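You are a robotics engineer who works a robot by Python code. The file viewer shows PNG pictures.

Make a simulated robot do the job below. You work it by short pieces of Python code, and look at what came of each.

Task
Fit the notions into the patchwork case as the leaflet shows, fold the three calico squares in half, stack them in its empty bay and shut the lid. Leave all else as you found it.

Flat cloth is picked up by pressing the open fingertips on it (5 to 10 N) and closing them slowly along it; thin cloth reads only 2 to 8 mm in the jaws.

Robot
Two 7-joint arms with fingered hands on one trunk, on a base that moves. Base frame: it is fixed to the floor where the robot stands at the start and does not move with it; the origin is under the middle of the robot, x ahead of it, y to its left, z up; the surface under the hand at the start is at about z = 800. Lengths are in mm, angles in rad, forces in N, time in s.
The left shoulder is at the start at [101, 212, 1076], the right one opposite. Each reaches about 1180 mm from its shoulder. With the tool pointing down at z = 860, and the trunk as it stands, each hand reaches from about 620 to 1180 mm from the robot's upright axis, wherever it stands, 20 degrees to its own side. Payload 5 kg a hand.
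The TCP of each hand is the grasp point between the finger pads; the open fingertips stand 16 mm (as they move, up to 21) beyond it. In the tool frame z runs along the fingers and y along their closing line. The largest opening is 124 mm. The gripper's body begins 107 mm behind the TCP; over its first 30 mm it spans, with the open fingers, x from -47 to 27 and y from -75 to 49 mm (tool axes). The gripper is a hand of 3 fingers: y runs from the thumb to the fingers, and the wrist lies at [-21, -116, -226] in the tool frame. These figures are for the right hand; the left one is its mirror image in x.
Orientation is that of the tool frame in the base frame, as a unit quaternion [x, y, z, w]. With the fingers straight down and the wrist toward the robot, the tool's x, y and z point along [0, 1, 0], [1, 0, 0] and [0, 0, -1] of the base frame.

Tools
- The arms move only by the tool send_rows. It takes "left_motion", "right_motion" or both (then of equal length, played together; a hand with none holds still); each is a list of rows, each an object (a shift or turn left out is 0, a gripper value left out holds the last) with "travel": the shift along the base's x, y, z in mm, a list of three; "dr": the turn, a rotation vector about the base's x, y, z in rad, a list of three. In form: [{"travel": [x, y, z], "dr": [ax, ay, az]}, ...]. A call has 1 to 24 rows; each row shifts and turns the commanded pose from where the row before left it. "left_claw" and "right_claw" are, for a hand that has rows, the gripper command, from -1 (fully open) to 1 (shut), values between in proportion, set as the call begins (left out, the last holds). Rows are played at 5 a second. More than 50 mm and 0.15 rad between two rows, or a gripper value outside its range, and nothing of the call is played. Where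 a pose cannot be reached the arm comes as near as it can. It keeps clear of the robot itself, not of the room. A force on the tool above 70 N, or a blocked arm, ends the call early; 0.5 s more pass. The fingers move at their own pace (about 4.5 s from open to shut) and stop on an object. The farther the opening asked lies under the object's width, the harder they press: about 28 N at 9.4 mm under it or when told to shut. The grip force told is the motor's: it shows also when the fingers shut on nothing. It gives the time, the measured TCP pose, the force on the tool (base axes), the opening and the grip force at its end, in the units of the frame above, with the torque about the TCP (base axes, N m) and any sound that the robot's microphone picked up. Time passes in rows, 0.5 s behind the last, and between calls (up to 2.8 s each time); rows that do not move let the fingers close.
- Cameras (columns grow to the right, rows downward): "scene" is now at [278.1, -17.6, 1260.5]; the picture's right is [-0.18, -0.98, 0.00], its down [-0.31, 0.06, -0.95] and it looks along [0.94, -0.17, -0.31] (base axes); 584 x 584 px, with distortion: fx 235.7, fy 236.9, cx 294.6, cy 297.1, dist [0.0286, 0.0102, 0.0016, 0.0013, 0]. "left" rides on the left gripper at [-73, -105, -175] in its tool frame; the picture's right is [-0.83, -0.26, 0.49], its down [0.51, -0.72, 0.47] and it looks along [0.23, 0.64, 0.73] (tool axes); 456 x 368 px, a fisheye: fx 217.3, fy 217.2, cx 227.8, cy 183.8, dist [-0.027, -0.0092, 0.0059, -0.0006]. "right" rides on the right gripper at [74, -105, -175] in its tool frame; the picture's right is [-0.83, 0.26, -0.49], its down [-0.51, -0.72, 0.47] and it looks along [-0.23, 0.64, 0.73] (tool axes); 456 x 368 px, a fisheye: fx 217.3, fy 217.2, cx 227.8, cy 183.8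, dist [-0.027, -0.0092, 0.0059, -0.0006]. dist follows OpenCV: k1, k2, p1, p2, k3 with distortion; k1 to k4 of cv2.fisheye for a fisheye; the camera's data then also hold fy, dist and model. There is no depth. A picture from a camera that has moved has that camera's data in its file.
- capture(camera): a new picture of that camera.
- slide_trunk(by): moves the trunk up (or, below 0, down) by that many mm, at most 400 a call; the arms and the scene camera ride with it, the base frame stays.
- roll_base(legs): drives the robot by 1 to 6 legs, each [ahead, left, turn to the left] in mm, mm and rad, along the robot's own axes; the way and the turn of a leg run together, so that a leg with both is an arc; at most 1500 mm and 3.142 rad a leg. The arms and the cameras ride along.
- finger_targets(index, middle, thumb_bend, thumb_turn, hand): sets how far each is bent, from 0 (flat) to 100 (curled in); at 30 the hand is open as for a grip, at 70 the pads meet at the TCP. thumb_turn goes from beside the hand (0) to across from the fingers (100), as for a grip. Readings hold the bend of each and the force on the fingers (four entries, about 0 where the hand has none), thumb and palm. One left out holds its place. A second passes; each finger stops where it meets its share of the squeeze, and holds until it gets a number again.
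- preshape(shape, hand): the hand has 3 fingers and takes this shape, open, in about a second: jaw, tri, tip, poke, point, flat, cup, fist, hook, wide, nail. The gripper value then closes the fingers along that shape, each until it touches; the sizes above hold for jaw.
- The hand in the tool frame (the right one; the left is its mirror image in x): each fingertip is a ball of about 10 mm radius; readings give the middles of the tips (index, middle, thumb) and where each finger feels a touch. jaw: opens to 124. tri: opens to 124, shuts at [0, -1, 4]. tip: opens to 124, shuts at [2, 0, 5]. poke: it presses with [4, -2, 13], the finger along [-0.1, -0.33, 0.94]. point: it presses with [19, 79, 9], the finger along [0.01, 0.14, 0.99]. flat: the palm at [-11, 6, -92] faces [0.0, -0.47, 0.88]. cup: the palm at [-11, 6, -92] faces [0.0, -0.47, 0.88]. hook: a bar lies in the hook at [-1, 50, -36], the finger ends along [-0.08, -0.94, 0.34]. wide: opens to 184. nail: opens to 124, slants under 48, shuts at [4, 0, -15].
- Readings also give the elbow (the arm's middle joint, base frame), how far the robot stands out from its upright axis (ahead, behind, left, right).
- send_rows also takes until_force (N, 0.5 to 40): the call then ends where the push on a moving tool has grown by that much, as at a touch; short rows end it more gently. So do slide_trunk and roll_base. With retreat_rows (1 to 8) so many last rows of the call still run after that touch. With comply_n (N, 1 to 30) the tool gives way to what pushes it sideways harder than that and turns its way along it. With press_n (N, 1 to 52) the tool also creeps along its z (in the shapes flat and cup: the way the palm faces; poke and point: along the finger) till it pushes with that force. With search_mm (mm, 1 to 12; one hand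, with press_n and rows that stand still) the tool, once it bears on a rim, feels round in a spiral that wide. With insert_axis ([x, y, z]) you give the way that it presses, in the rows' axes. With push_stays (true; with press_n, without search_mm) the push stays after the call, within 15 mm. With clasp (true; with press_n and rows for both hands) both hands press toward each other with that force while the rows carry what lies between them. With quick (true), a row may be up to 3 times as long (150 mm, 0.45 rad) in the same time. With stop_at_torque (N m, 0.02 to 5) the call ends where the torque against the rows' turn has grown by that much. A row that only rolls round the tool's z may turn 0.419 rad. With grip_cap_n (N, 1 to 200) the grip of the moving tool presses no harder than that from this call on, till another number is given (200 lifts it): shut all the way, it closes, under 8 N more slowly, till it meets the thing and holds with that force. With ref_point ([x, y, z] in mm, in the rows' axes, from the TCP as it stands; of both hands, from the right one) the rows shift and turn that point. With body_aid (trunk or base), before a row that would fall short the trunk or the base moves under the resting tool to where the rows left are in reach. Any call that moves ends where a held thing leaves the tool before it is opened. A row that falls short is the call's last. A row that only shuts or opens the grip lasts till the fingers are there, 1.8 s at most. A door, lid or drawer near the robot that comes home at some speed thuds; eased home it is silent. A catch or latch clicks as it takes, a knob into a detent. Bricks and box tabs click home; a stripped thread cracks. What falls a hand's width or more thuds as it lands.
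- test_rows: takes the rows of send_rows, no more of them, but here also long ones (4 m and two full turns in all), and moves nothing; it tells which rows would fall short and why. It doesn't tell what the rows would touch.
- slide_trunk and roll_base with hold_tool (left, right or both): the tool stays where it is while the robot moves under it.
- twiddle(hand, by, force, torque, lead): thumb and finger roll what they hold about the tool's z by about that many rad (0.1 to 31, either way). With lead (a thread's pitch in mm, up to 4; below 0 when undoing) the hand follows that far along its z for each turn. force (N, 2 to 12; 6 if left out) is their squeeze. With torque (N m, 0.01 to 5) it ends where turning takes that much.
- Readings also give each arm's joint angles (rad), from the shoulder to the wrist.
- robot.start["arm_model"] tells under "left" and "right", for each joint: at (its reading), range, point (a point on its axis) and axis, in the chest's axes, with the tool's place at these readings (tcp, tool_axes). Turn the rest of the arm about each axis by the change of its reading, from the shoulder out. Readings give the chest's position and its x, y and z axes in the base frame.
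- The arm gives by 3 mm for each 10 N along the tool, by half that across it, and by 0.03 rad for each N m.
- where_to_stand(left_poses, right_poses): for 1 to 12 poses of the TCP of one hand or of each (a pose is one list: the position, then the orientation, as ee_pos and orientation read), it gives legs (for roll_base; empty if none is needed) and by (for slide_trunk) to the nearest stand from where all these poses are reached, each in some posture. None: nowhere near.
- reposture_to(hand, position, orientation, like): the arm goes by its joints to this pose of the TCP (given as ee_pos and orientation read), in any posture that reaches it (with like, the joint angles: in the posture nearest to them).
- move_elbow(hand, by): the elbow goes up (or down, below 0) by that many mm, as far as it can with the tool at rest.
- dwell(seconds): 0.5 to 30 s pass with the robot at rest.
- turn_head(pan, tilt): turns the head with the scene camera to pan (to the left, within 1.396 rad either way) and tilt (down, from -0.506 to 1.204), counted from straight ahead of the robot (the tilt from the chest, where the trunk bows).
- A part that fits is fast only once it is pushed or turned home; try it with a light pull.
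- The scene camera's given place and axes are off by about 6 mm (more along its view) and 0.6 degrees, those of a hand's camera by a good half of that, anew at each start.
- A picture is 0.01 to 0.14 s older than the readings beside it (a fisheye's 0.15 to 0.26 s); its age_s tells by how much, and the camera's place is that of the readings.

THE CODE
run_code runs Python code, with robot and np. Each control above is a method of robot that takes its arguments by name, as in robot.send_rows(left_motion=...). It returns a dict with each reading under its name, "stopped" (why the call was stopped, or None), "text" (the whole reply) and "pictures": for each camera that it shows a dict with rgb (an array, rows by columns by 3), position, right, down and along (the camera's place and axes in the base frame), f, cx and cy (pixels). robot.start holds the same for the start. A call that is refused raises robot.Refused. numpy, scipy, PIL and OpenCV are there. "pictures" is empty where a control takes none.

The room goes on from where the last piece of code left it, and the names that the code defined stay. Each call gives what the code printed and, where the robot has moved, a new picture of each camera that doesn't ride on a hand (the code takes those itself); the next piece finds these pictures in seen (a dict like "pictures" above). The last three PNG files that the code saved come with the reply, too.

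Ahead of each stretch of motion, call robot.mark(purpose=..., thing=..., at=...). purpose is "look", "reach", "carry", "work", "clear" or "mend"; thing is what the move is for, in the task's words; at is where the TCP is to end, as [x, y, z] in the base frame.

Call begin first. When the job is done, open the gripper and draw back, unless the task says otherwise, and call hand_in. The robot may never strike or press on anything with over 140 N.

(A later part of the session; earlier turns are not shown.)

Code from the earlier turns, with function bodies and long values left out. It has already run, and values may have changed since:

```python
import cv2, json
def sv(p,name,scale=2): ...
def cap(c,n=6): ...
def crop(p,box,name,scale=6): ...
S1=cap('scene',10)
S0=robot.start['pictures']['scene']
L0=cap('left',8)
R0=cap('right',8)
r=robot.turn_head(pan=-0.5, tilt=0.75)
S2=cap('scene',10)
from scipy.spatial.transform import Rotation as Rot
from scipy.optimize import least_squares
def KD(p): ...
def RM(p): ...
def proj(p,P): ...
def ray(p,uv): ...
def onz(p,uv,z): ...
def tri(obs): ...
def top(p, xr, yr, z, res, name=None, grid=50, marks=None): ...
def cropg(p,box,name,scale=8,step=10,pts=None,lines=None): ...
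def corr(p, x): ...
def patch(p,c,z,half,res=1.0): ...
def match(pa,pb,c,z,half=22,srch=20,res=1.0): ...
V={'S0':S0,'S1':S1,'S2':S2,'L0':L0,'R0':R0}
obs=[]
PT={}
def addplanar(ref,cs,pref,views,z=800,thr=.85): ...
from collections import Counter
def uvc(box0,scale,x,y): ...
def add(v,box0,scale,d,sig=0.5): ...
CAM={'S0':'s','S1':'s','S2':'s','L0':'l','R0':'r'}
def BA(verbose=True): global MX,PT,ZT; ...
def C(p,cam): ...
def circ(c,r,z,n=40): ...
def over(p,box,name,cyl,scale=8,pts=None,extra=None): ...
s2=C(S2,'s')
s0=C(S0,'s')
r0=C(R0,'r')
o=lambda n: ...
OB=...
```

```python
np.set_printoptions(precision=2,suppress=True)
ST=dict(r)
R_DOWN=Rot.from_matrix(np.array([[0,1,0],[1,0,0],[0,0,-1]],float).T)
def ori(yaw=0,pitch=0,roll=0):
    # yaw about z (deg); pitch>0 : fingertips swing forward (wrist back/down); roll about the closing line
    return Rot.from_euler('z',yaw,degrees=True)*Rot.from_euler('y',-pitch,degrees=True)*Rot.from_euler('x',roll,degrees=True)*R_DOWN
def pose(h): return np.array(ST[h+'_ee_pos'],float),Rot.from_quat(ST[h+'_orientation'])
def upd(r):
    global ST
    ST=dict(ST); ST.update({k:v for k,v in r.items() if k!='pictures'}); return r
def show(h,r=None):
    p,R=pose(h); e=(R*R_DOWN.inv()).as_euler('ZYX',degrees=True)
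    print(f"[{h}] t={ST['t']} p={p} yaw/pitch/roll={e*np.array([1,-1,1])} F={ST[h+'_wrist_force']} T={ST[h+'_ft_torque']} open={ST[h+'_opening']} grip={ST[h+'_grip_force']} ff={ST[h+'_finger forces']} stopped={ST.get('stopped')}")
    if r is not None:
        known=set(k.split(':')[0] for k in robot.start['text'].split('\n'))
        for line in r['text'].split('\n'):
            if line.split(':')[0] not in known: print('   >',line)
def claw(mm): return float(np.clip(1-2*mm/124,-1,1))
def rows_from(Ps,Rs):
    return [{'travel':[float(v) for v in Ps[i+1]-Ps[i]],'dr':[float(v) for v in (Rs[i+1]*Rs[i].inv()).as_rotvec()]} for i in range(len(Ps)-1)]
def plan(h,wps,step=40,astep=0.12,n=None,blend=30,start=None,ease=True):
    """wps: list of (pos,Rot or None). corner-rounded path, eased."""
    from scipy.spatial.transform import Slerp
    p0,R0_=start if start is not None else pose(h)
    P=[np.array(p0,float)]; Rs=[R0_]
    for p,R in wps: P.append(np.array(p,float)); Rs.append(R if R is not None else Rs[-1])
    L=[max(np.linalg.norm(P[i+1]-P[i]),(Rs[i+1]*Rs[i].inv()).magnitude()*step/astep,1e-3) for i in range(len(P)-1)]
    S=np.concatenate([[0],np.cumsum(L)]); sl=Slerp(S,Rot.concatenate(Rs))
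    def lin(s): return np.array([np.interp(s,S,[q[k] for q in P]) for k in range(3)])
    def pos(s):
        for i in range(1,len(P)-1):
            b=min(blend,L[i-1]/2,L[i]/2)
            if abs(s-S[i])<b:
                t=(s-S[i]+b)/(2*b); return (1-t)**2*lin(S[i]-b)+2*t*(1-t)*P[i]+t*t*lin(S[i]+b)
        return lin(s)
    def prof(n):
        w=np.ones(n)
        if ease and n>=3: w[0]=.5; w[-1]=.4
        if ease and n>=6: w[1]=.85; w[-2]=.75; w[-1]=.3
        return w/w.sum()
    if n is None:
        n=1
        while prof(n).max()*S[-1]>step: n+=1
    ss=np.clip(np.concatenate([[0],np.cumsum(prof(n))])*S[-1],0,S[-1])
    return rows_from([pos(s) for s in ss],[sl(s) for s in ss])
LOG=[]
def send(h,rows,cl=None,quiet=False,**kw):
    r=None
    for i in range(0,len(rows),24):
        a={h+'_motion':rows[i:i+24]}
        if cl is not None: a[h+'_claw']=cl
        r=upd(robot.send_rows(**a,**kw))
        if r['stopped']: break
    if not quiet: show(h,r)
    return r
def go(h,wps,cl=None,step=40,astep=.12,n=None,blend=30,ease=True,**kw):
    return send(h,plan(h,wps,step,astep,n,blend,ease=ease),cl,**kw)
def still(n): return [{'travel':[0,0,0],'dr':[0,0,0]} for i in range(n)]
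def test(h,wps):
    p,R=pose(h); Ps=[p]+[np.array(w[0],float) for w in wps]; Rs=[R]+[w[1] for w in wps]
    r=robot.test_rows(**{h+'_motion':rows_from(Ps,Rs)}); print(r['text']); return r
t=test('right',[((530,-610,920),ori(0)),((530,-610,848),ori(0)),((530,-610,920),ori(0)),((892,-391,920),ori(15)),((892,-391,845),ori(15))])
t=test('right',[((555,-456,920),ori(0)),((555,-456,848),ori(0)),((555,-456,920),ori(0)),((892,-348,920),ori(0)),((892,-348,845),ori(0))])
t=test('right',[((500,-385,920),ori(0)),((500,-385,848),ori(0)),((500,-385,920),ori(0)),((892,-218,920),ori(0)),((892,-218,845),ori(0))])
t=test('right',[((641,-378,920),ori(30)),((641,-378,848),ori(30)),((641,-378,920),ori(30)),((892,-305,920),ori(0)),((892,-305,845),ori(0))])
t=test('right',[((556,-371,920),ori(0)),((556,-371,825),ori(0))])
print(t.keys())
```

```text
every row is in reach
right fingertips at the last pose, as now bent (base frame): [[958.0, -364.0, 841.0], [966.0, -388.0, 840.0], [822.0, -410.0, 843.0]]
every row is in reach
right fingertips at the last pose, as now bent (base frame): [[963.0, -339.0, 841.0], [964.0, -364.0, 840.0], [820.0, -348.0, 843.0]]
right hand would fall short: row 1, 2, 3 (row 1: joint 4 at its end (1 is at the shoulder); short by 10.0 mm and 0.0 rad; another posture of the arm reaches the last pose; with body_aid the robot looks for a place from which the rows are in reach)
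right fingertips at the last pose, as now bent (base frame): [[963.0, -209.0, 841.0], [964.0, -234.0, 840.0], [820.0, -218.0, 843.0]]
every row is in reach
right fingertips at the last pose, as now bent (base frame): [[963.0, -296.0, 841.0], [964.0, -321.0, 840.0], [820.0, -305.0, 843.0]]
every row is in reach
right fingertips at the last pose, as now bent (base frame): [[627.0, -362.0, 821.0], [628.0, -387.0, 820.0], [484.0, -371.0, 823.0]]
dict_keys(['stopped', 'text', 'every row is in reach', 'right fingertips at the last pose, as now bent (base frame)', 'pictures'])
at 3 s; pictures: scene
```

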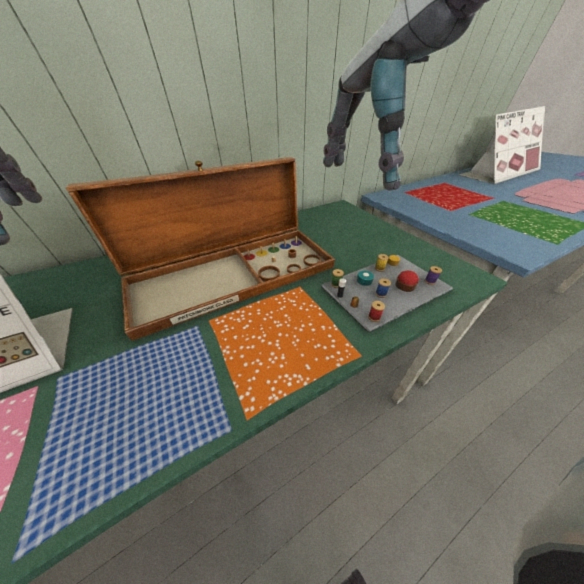

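```python
robot.mark(purpose="reach", thing="purple spool", at=[530,-606,848])
go('right',[((535,-595,975),ori(0)),((530,-606,905),ori(0))],cl=claw(56),blend=60,step=36)
R1=cap('right',6); V['R1']=R1; CAM['R1']='r'; ST1=dict(ST)
print(ST['right_fingertips'],ST['right_joint angles'],ST['right_elbow'],ST['chest position'])
def tips(h):
    p,R=pose(h); return p+R.apply(np.array(ST[h+'_fingertips'],float))
OB={'R':(500.6,-385.3,14,811,853),'G':(641.1,-378.3,14,811,853),'P':(529.8,-610.1,14,811,853),'B':(554.8,-456.3,14,811,853),'Y':(640.6,-533.2,14,811,853),
'needle':(598.6,-358.3,7.5,811,864),'tape':(622,-460.5,22,811,829),'wax':(646,-591,16,811,826),'pin':(549,-538,26,811,828),'thim':(556.5,-370.6,9,811,830)}
over(C(R1,'r'),(0,0,456,368),'a.png',OB.values(),3,pts=tips('right'))
```

```text
[right] t=6.2 p=[ 530.1 -605.6  905. ] yaw/pitch/roll=[0.08 0.   0.16] F=[-0.1, -0.1, 0.0] T=[0.02, -0.01, 0.01] open=55.1 grip=0.1 ff=[0.0, 0.0, 0.0, 0.1, 0.0, 0.0] stopped=None
   > right joints allow a turn about the tool's z of: [1.571, -2.094]
[[8.3, 37.9, 5.3], [-14.8, 38.2, 4.8], [1.1, -38.8, 2.4]] [1.45, 2.028, -0.948, 2.094, 1.676, -0.71, 0.208] [-19.0, -653.9, 1220.1] [85.0, -0.0, 1089.0]
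at 6 s; pictures: scene, a.png
```

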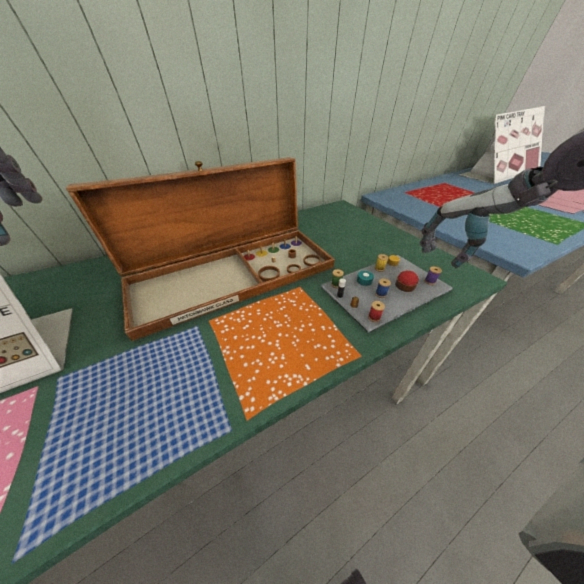

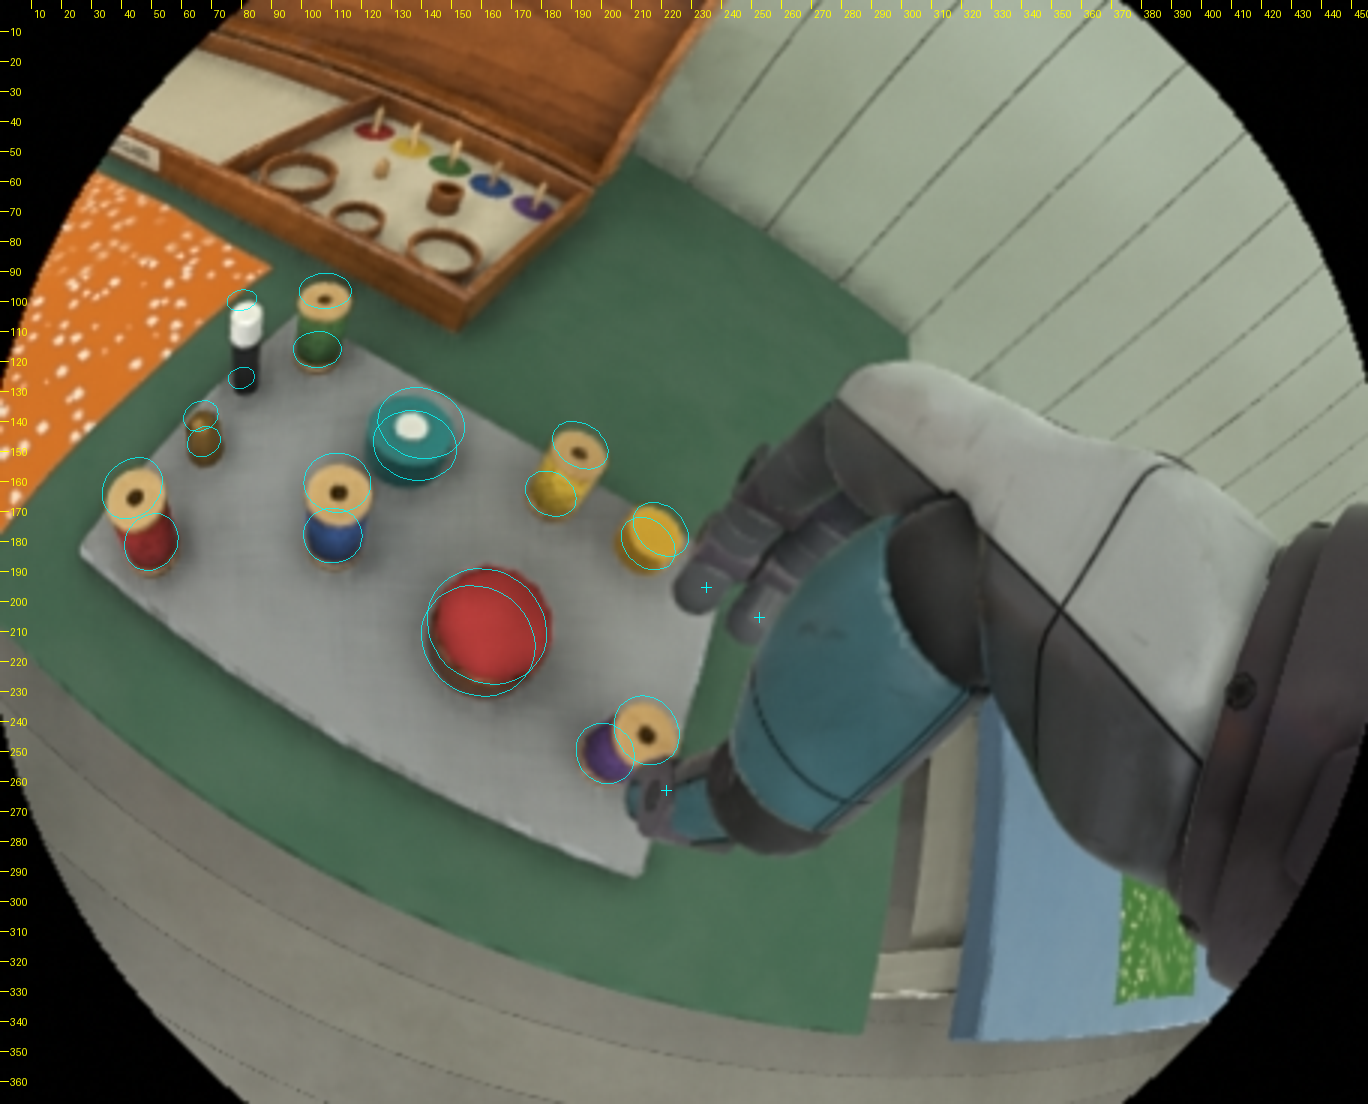

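```python
cropg(R1,(10,25,210,200),'a.png',7)
cropg(R1,(130,130,280,300),'b.png',8,pts=proj(R1,tips('right')))
S3=cap('scene',6); V['S3']=S3; CAM['S3']='s'
cropg(S3,(400,190,520,290),'c.png',10,pts=proj(C(S3,'s'),tips('right')))
```

```text
at 6 s; pictures: a.png, b.png, c.png
```

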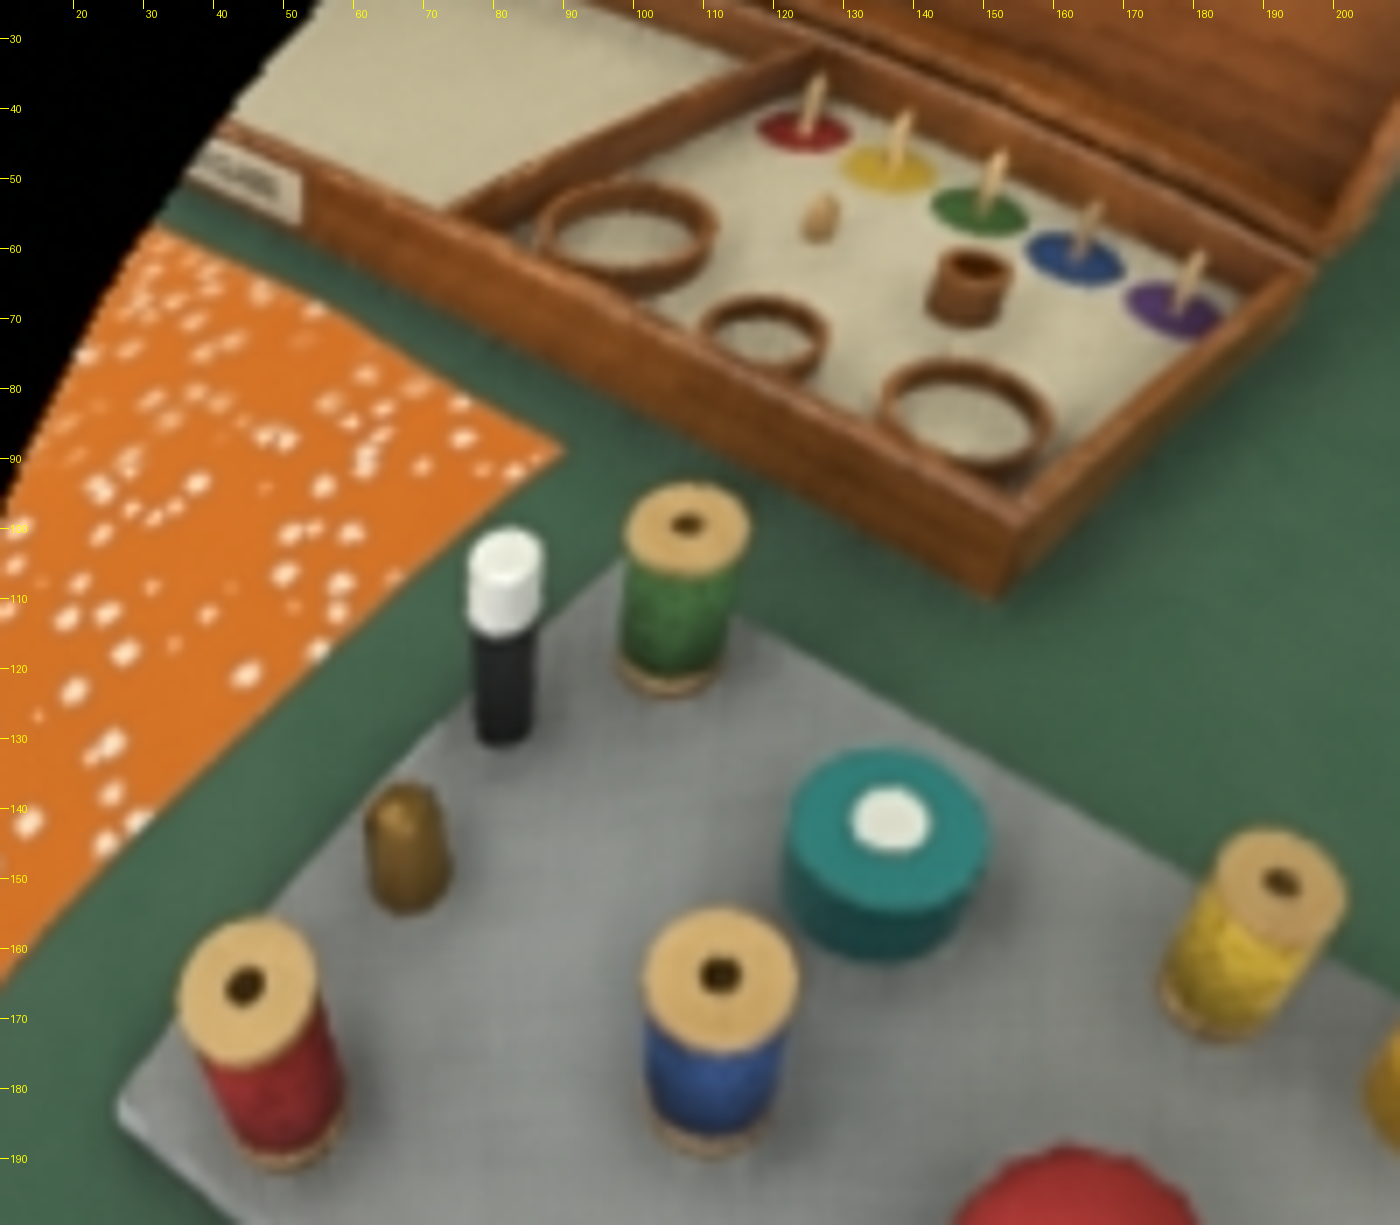

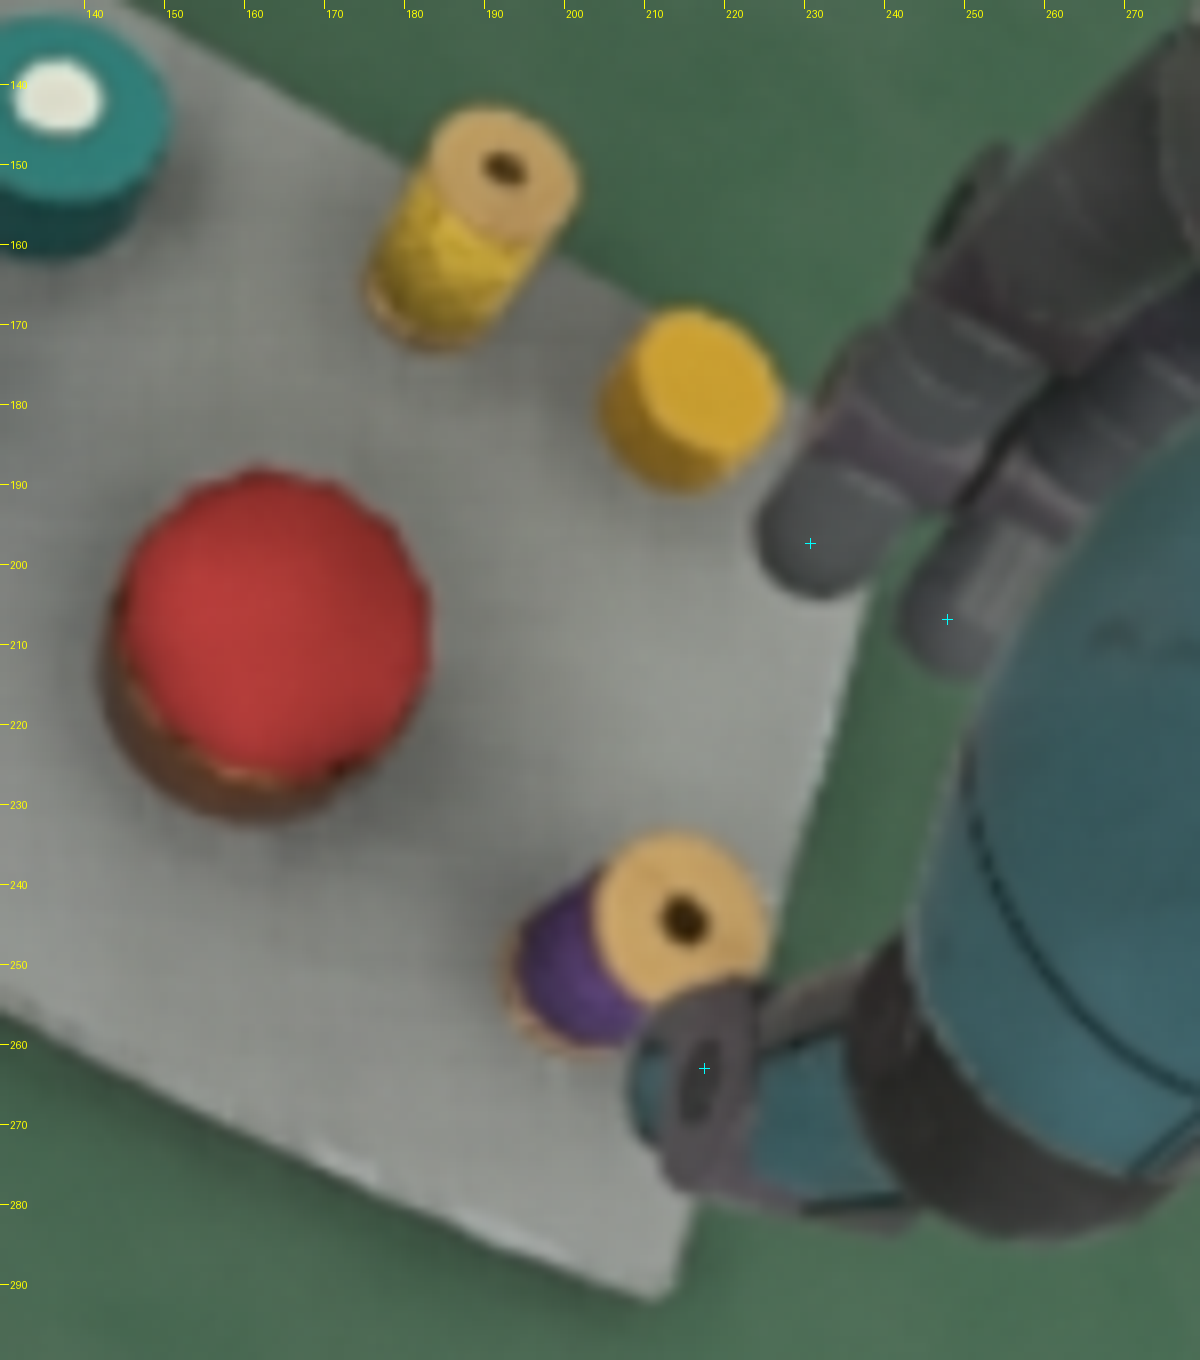

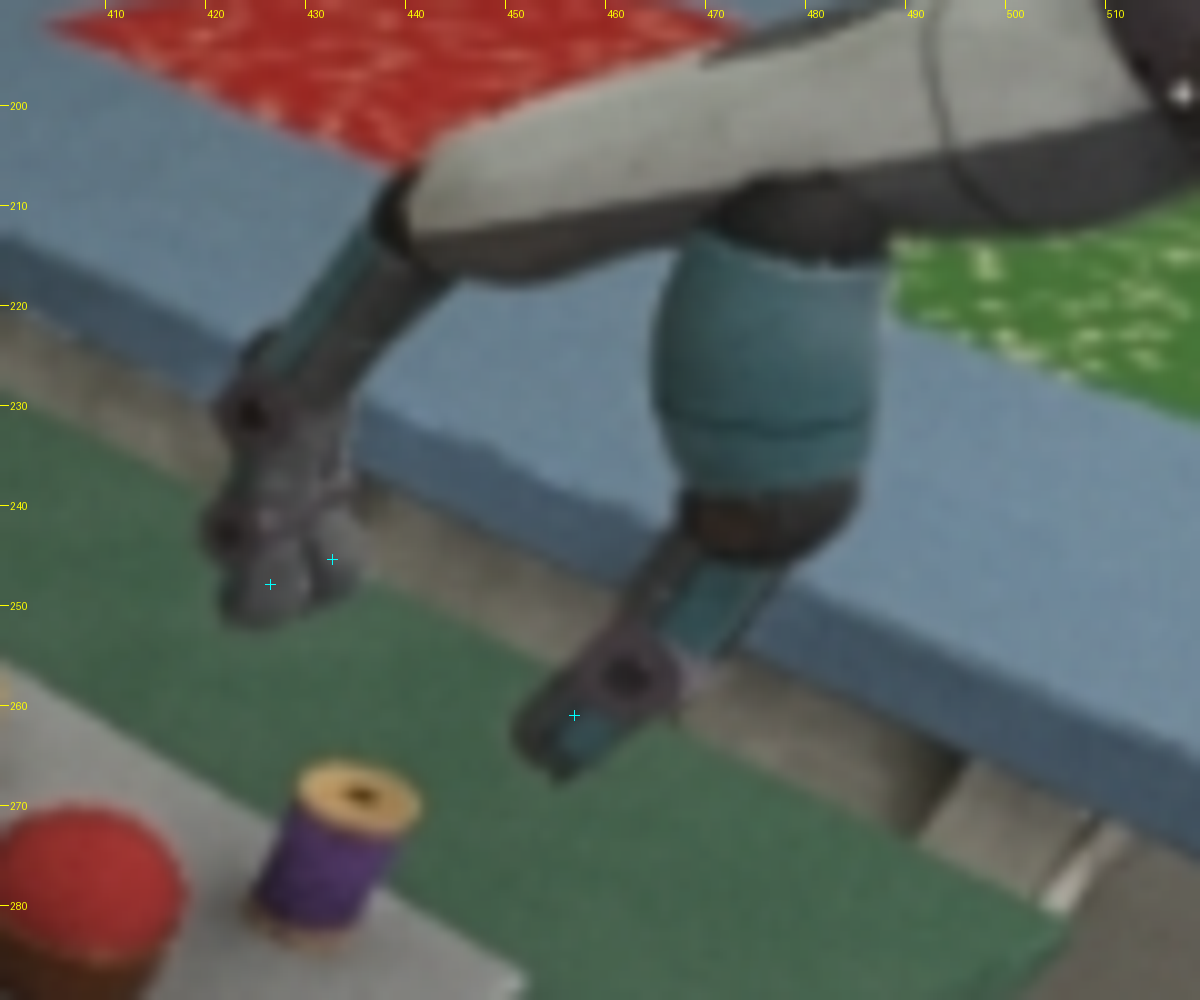

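```python
add('R1',(10,25),7,dict(dR=(803,132),dY=(889,171),dG=(980,213),dB=(1075,259),dP=(1174,311),hG=(688,524),hR=(245,986),hB=(720,975),hY=(1282,882),ncap=(507,553),tape=(891,818),sock=(975,267),m2=(115,1110),kFR=(1012,528),kBR=(1318,268)))
add('R1',(130,130),8,dict(hP=(685,921),wax=(709,382),m3=(664,1305)))
for n in list(PT):
    if n.startswith('c_or'):
        m=match(C(S2,'s'),C(R1,'r'),PT[n],801,half=18,srch=12)
        if m and m[0]>.85: obs.append(('R1',n,m[1],0.5))
obs=[ob for ob in obs if ob[1] not in('lTR2','lTL')]
TIPOBS=[('R1',tips('right')[0],uvc((130,130),8,820,533)),('R1',tips('right')[1],uvc((130,130),8,961,614))]
TIPS_S=[('S3','R1',tips('right')[0],uvc((400,190),10,262,587))]
TCPV={'R0':np.array(robot.start['right_ee_pos']),'L0':np.array(robot.start['left_ee_pos']),'R1':pose('right')[0]}
def armerr(p,e,tcp):
    q=dict(p); Re=Rot.from_rotvec(e[3:6]); q['position']=tcp+Re.apply(np.array(p['position'])-tcp)+e[:3]
    for k in('right','down','along'): q[k]=Re.apply(np.array(p[k]))
    return q
from scipy.sparse import lil_matrix
def BA(verbose=True,only=None):
    global MX,PT,ZT,AE
    names=sorted({o[1] for o in obs})
    for n in names:
        if n not in PT: PT[n]=tri([(V[o[0]],o[2]) for o in obs if o[1]==n])[0]
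    idx={n:i for i,n in enumerate(names)}
    planar=np.array([n.startswith('c_') for n in names])
    byv={v:([idx[o[1]] for o in obs if o[0]==v],np.array([o[2] for o in obs if o[0]==v]),np.array([o[3] for o in obs if o[0]==v])) for v in V if any(o[0]==v for o in obs)}
    hv=[v for v in V if CAM[v]!='s' and v in byv]
    pri={'s':np.array([4,4,8,.007,.007,.007]),'l':np.array([2.5,2.5,3,.004,.004,.004]),'r':np.array([2.5,2.5,3,.004,.004,.004])}
    pa=np.array([2.5,2.5,2.5,.004,.004,.004]); n0=19+6*len(hv)
    def f(x):
        m={'s':x[0:6],'l':x[6:12],'r':x[12:18]}; zt=x[18]; P=x[n0:].reshape(-1,3); ae=dict(zip(hv,x[19:n0].reshape(-1,6)))
        res=[m[k]/pri[k] for k in m]+[[(zt-800)/10],(P[planar,2]-zt)/.5]+[e/pa for e in ae.values()]
        for v,(ii,uv,sg) in byv.items():
            q=corr(V[v],m[CAM[v]])
            if v in ae: q=armerr(q,ae[v],TCPV[v])
            res.append(((proj(q,P[ii])-uv)/sg[:,None]).ravel())
        for v,X,uv in TIPOBS: res.append((proj(corr(V[v],m[CAM[v]]),X)-uv)/.7)
        for v,vh,X,uv in TIPS_S: res.append((proj(corr(V[v],m['s']),X+ae[vh][:3])-uv)/.6)
        return np.concatenate(res)
    x0=np.concatenate([MX['s'],MX['l'],MX['r'],[ZT],np.zeros(6*len(hv)),np.array([PT[n] for n in names]).ravel()])
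    s=least_squares(f,x0,loss='soft_l1',x_scale='jac',max_nfev=30)
    x=s.x; MX={'s':x[0:6],'l':x[6:12],'r':x[12:18]}; ZT=x[18]; AE=dict(zip(hv,x[19:n0].reshape(-1,6)))
    for n,P in zip(names,x[n0:].reshape(-1,3)): PT[n]=P
    if verbose:
        with np.printoptions(precision=4): print(MX,ZT,np.sqrt(np.mean(s.fun**2))); print(AE)
        for n in names:
            if not n.startswith('c_') and (only is None or n in only): print(n,PT[n].round(1),[ (o[0],np.round(proj(W(o[0]),PT[n])-o[2],1).tolist()) for o in obs if o[1]==n])
def W(v):
    q=corr(V[v],MX[CAM[v]])
    return armerr(q,AE[v],TCPV[v]) if v in AE else q
BA()
print([proj(C(V[v],'r'),X)-uv for v,X,uv in TIPOBS])
```

```text
{'s': array([-0.806 , -2.567 , -2.7642,  0.0047,  0.    , -0.001 ]), 'l': array([ 0.2114, -0.0396, -0.0221, -0.0023,  0.0004,  0.0005]), 'r': array([ 0.2757,  1.5021,  2.7099,  0.0011, -0.0073,  0.0002])} 800.518463855815 0.37580243712162315
{'L0': array([-0.0374, -0.1991, -0.0734,  0.0007,  0.0022,  0.0005]), 'R0': array([ 1.1419,  0.403 , -4.9047,  0.0028,  0.0027,  0.0027]), 'R1': array([ 0.7358,  1.2623, -0.2272,  0.0009, -0.0021,  0.0002])}
dB [ 892.9 -347.7  809.1] [('S2', [-0.1, -0.0]), ('R0', [-0.1, -0.0]), ('S0', [0.1, -0.0]), ('L0', [0.0, 0.1]), ('R1', [0.1, -0.0])]
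dG [ 892.4 -304.5  808.5] [('S2', [-0.1, 0.1]), ('R0', [-0.0, 0.1]), ('S0', [-0.1, -0.2]), ('L0', [0.1, 0.1]), ('R1', [0.2, -0.1])]
dP [ 893.4 -391.   809.4] [('S2', [-0.1, 0.1]), ('R0', [-0.1, 0.1]), ('S0', [0.0, -0.1]), ('L0', [-0.0, 0.1]), ('R1', [0.1, -0.1])]
dR [ 888.5 -217.9  809.3] [('S2', [0.1, 0.0]), ('R0', [0.0, -0.0]), ('S0', [-0.0, -0.1]), ('L0', [-0.0, 0.3]), ('R1', [0.1, -0.1])]
dY [ 891.  -261.2  808.3] [('S2', [-0.4, 0.1]), ('R0', [0.0, 0.1]), ('S0', [0.0, -0.1]), ('L0', [0.1, 0.2]), ('R1', [0.2, -0.0])]
dvB [ 920.7 -188.7  831.6] [('L0', [0.3, -0.0]), ('R0', [0.2, -0.7]), ('S2', [-0.1, 0.7])]
dvF [ 725.1 -195.1  829.9] [('L0', [0.0, -1.2]), ('R0', [-0.5, 0.1]), ('S2', [0.0, 0.2])]
hB [ 554.9 -457.3  851.8] [('S2', [0.2, 0.2]), ('S0', [-0.0, 0.0]), ('R1', [0.0, -0.1])]
hG [ 641.6 -378.8  852.3] [('S2', [0.1, 0.2]), ('R0', [0.0, -0.0]), ('S0', [-0.0, -0.1]), ('R1', [-0.0, 0.0])]
hP [ 530.4 -612.2  851.9] [('S2', [0.1, 0.0]), ('R0', [0.1, -0.2]), ('R1', [-0.1, 0.0])]
hR [ 500.8 -385.8  852. ] [('S2', [0.1, 0.1]), ('R0', [-0.0, -0.2]), ('S0', [0.1, 0.1]), ('R1', [0.1, -0.1])]
hY [ 641.7 -534.6  852. ] [('S2', [-0.1, -0.1]), ('S0', [0.0, -0.0]), ('R1', [-0.0, 0.0])]
kBL [920.  123.  832.4] [('L0', [-0.0, -0.5]), ('R0', [-0.6, 0.0]), ('S2', [0.1, 0.1])]
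kBR [ 931.8 -421.6  831.7] [('L0', [-0.0, -0.4]), ('S2', [0.1, -0.4]), ('R1', [-0.5, 0.4])]
kFL [708.1 117.8 831.2] [('L0', [-0.4, 0.4]), ('R0', [-0.0, -0.2]), ('S2', [0.8, -0.1])]
kFR [ 722.4 -426.8  830. ] [('R0', [-0.5, 1.4]), ('S2', [-0.2, 0.4]), ('R1', [0.9, -0.5])]
knob [ 969.3 -147.9 1062.2] [('L0', [0.0, 0.3]), ('R0', [0.2, 0.2]), ('S2', [-0.1, -0.4])]
lTL2 [ 979.6  124.7 1043.6] [('L0', [0.0, 0.0]), ('R0', [0.0, -0.0])]
lTR [ 959.6 -419.3 1045.7] [('R0', [0.0, 0.6]), ('S2', [-0.5, -0.2])]
lf [886.8 237.9 802.6] [('L0', [-0.2, 0.2]), ('R0', [0.1, 0.0]), ('S2', [0.2, -0.1])]
m1 [ 664.  -343.9  806.6] [('S2', [-0.7, -0.4]), ('R0', [0.1, 0.2]), ('S0', [0.1, 0.3])]
m2 [ 476.  -350.6  807.4] [('S2', [-0.1, 0.6]), ('R0', [0.3, 0.6]), ('S0', [-0.3, -0.7]), ('R1', [-0.4, 0.6])]
m3 [ 484.1 -646.2  808.8] [('S2', [0.7, 0.2]), ('R0', [-0.3, -0.1]), ('R1', [0.1, -0.3])]
m4 [ 673.5 -643.3  806.5] [('S2', [0.1, 0.0]), ('R0', [-0.1, -0.1]), ('S0', [0.1, -0.0])]
ncap [ 600.5 -360.3  861.6] [('S2', [-0.1, -0.0]), ('R0', [0.7, -0.3]), ('S0', [0.0, 0.1]), ('R1', [-0.3, 0.1])]
sock [ 828.6 -340.4  826.2] [('S2', [-0.1, 0.3]), ('R0', [0.3, -0.5]), ('S0', [0.1, 0.2]), ('L0', [0.2, 0.1]), ('R1', [0.0, -0.1])]
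tape [ 618.3 -457.3  832.7] [('S2', [0.2, 0.1]), ('S0', [-0.1, -0.2]), ('R1', [-0.1, 0.1])]
tpeg [ 824.2 -275.1  824.6] [('S2', [0.1, 0.1]), ('R0', [-0.0, -0.1])]
wax [ 643.8 -589.3  828.7] [('S2', [0.3, 0.0]), ('R0', [0.3, -0.9]), ('S0', [0.0, 0.1]), ('R1', [-0.2, 0.0])]
[array([0.16, 0.28]), array([-0.1 , -0.09])]
at 6 s; pictures: none, as the robot has not moved
```

```python
robot.mark(purpose="reach", thing="purple spool", at=[528.3,-611.5,846])
go('right',[((528.3,-611.5,875),ori(0)),((528.3,-611.5,846),ori(0))],step=20,blend=10)
send('right',still(6),cl=1,grip_cap_n=18)
print(ST['right_fingertips'])
R2=cap('right',6)
cropg(R2,(170,160,290,290),'a.png',8,pts=proj(C(R2,'r'),tips('right')))
S=cap('scene',4); cropg(S,(390,200,510,300),'b.png',10,pts=proj(C(S,'s'),tips('right')))
```

```text
[right] t=7.5 p=[ 528.3 -611.6  845.5] yaw/pitch/roll=[ 0.08 -0.    0.  ] F=[0.0, 0.1, 0.1] T=[-0.02, 0.01, -0.01] open=55.1 grip=0.1 ff=[0.0, 0.0, 0.0, 0.1, 0.1, 0.0] stopped=None
   > right joints allow a turn about the tool's z of: [1.745, -2.443]
[right] t=10.4 p=[ 527.9 -611.7  846.2] yaw/pitch/roll=[ 0.08 -0.    0.  ] F=[0.3, 0.3, 0.9] T=[0.0, 0.01, 0.01] open=12.0 grip=17.9 ff=[8.0, 12.0, 0.1, 0.1, 13.4, 0.0] stopped=None
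   > left_mean force: [0.14, 0.58, -0.04]
   > right_mean force: [0.13, 0.08, 0.44]
   > right_touch: [[2.6, 0.7, 3.1], [-14.6, 12.8, 4.7], [-1.9, -10.3, 2.0]]
   > right joints allow a turn about the tool's z of: [1.745, -2.443]
[[7.6, 4.6, 3.2], [-17.4, 17.4, 6.3], [0.8, -18.1, 3.0]]
at 10 s; pictures: scene, a.png, b.png
```

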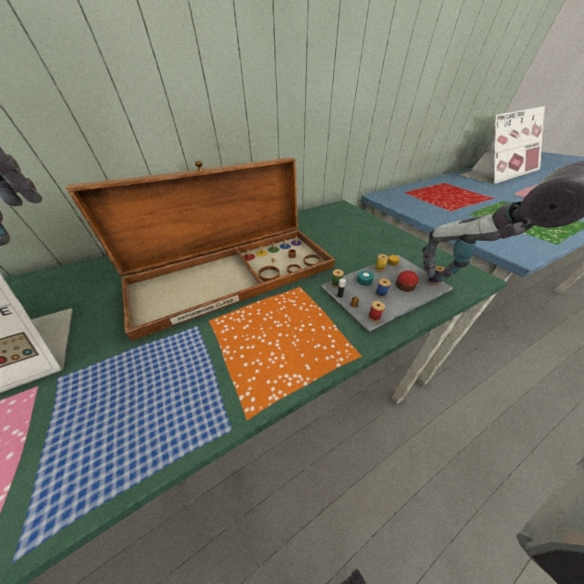

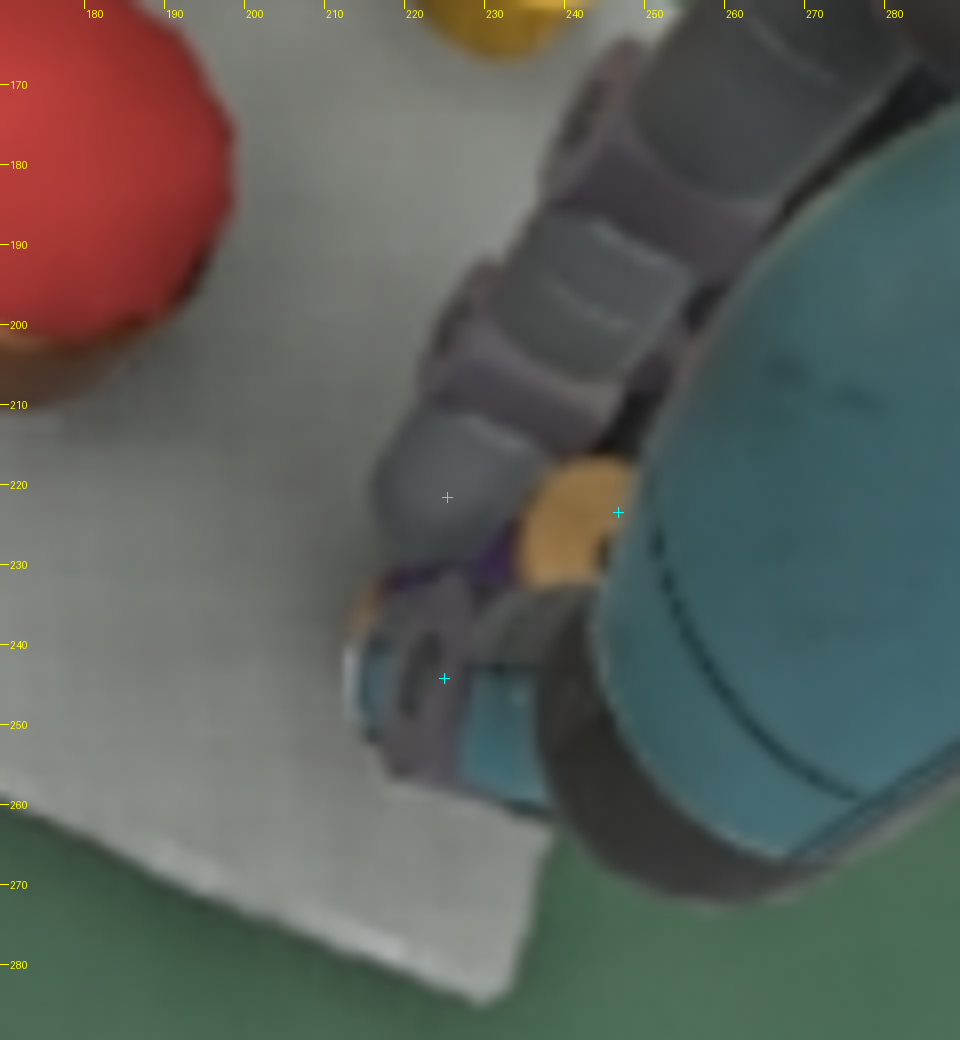

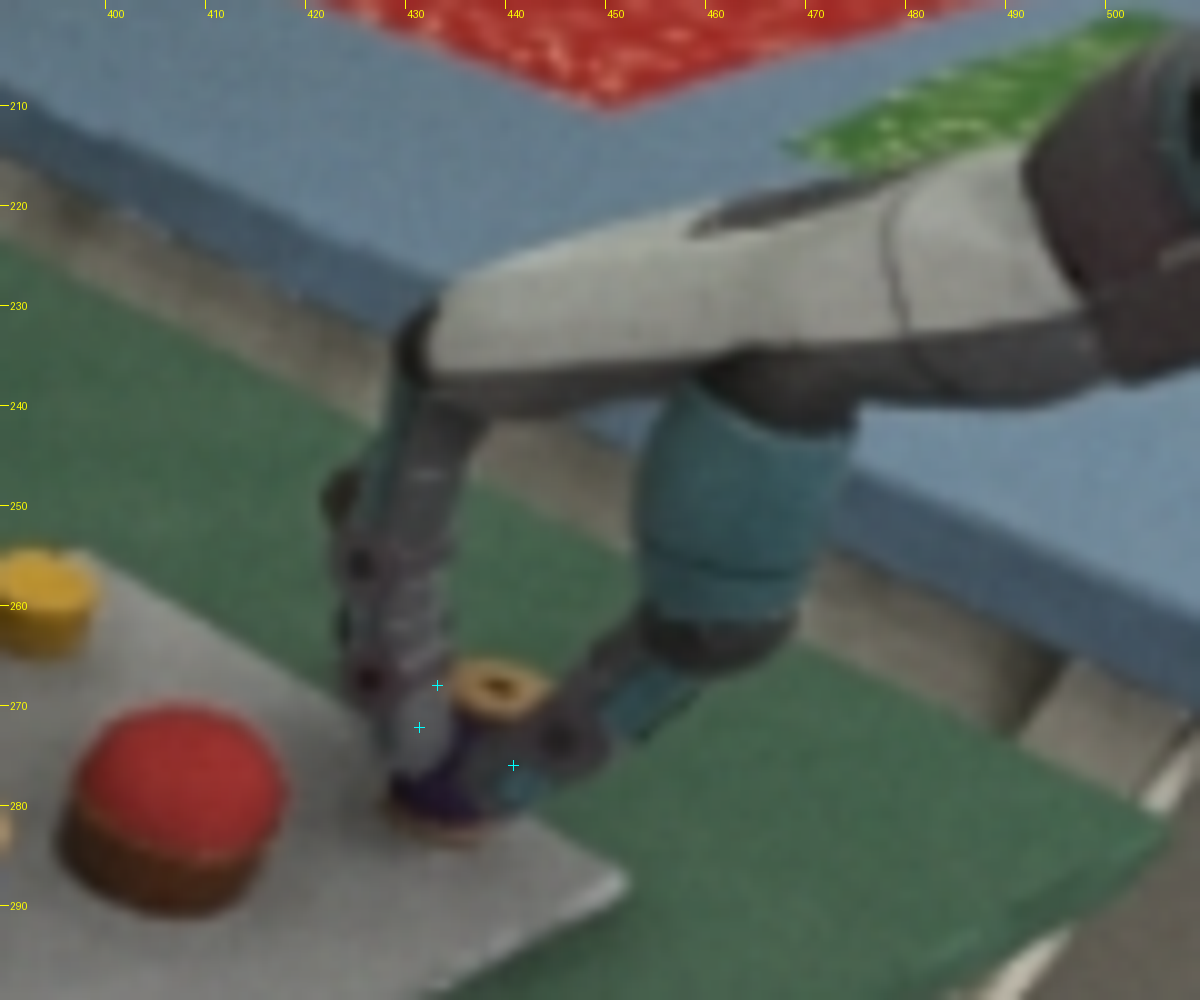

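```python
robot.mark(purpose="mend", thing="purple spool", at=[527.9,-611.7,846.2])
send('right',still(4),cl=claw(44))
print(ST['right_fingertips'])
R2=cap('right',6)
cropg(R2,(170,160,290,290),'a.png',8,pts=proj(C(R2,'r'),tips('right')))
S=cap('scene',4); cropg(S,(390,200,510,300),'b.png',10,pts=proj(C(S,'s'),tips('right')))
```

```text
[right] t=12.6 p=[ 527.9 -611.8  845.8] yaw/pitch/roll=[ 0.08 -0.    0.  ] F=[0.1, 0.1, 0.1] T=[-0.01, 0.03, 0.0] open=43.9 grip=0.0 ff=[0.0, 0.0, 0.0, 0.0, 0.1, 0.0] stopped=None
   > left_mean force: [0.18, 0.55, -0.02]
   > right_mean force: [0.11, 0.09, 0.35]
   > right joints allow a turn about the tool's z of: [1.745, -2.443]
[[8.1, 30.9, 4.9], [-15.8, 32.2, 5.4], [-0.2, -33.2, 4.5]]
at 13 s; pictures: scene, a.png, b.png
```

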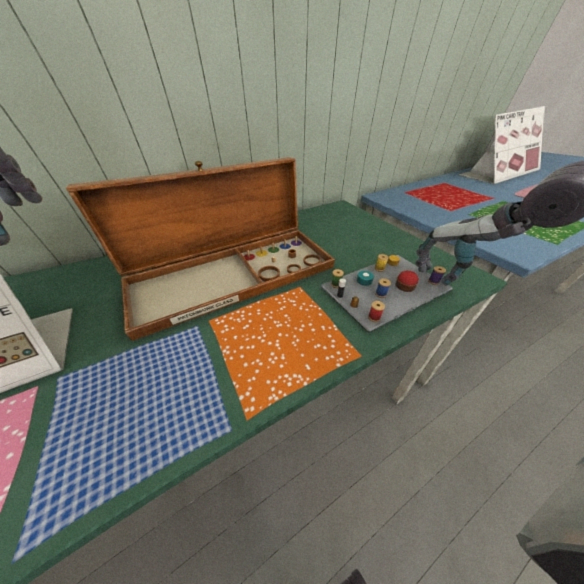

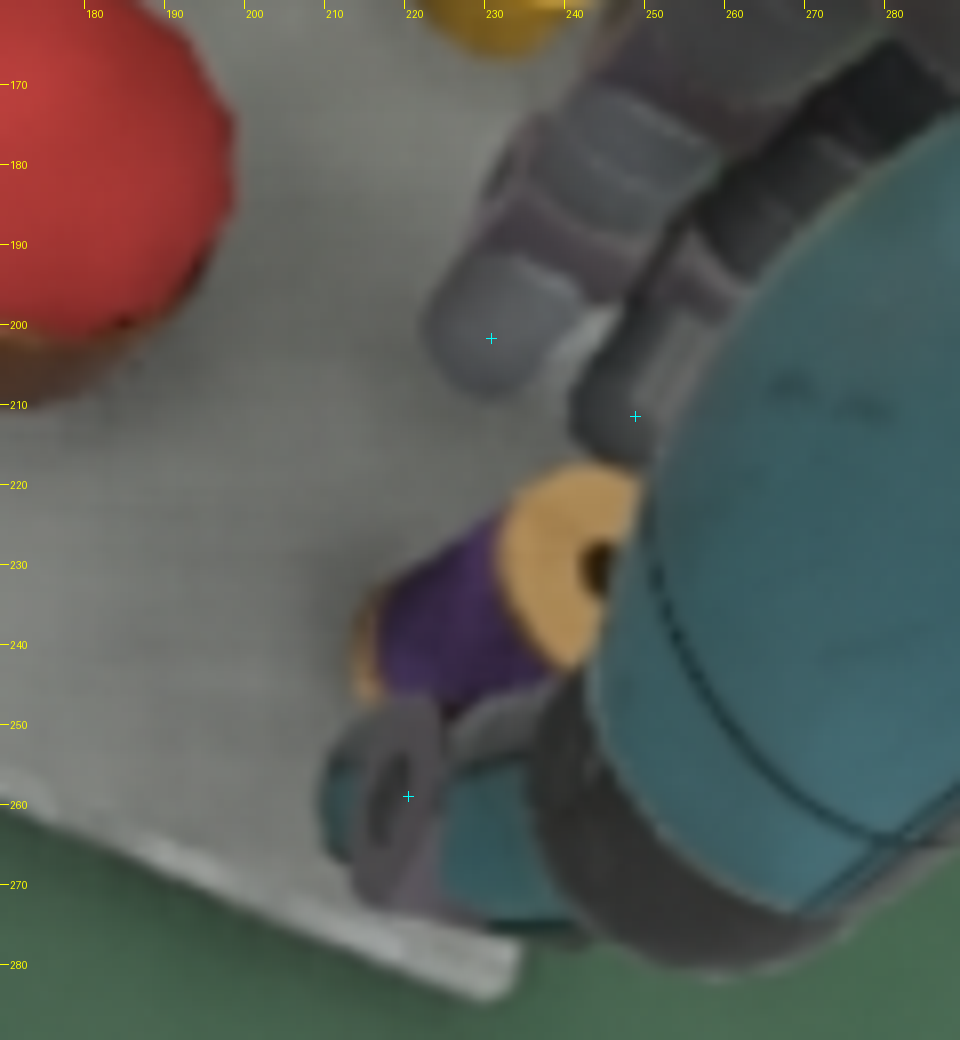

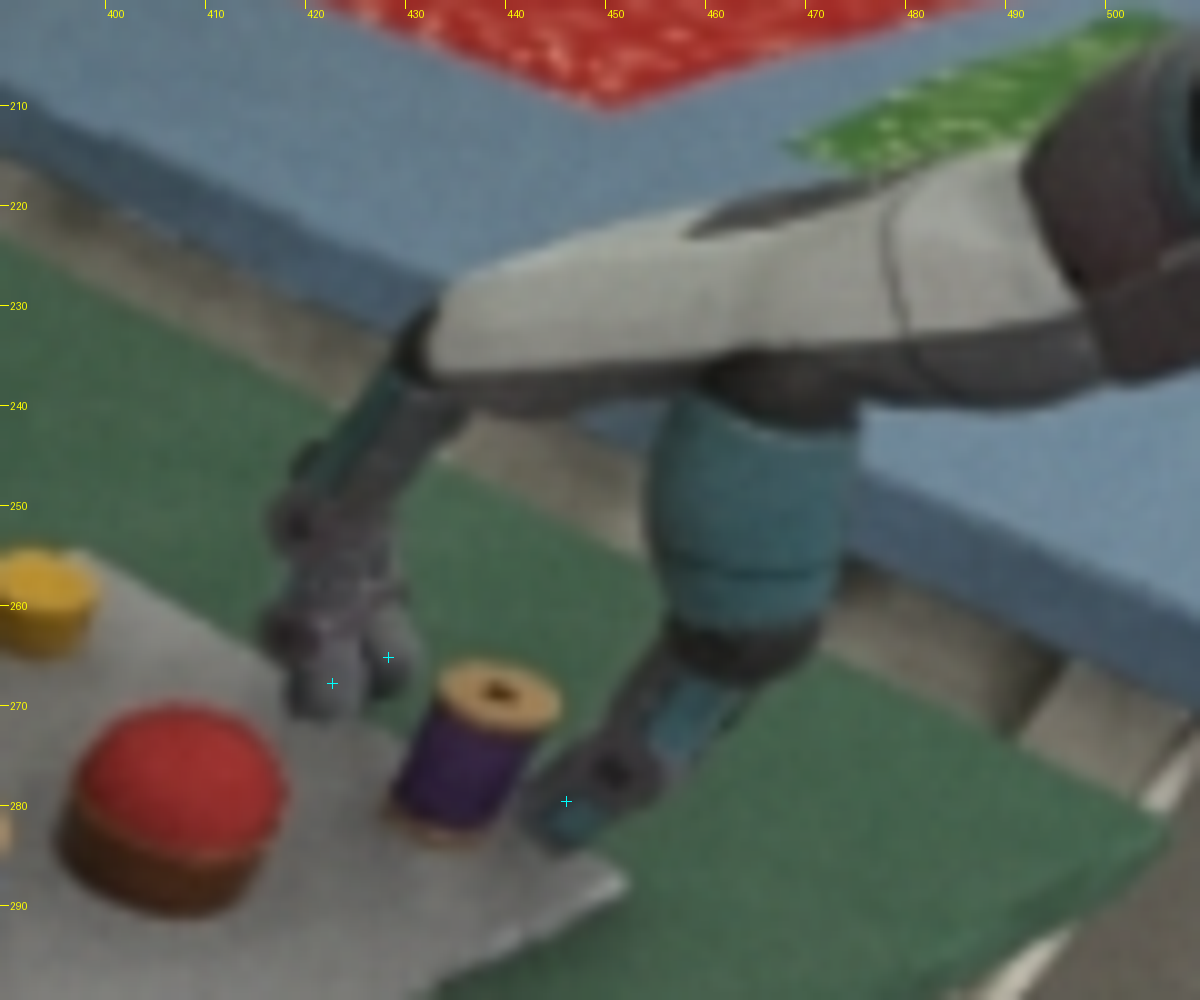

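```python
def intool(h,X):
    p,R=pose(h); return R.inv().apply(np.array(X)-p)
X=onz(C(R2,'r'),uvc((170,160),8,604,570),852.2); print(X,intool('right',X))
print(onz(C(S,'s'),uvc((390,200),10,499,692),852))
over(C(R2,'r'),(190,190,270,270),'a.png',[(X[0],X[1],14,810,852.2)],12)
```

```text
[ 528.2  -623.04  852.2 ] [-11.24   0.28  -6.4 ]
[ 526.67 -621.62  852.  ]
at 13 s; pictures: a.png
```

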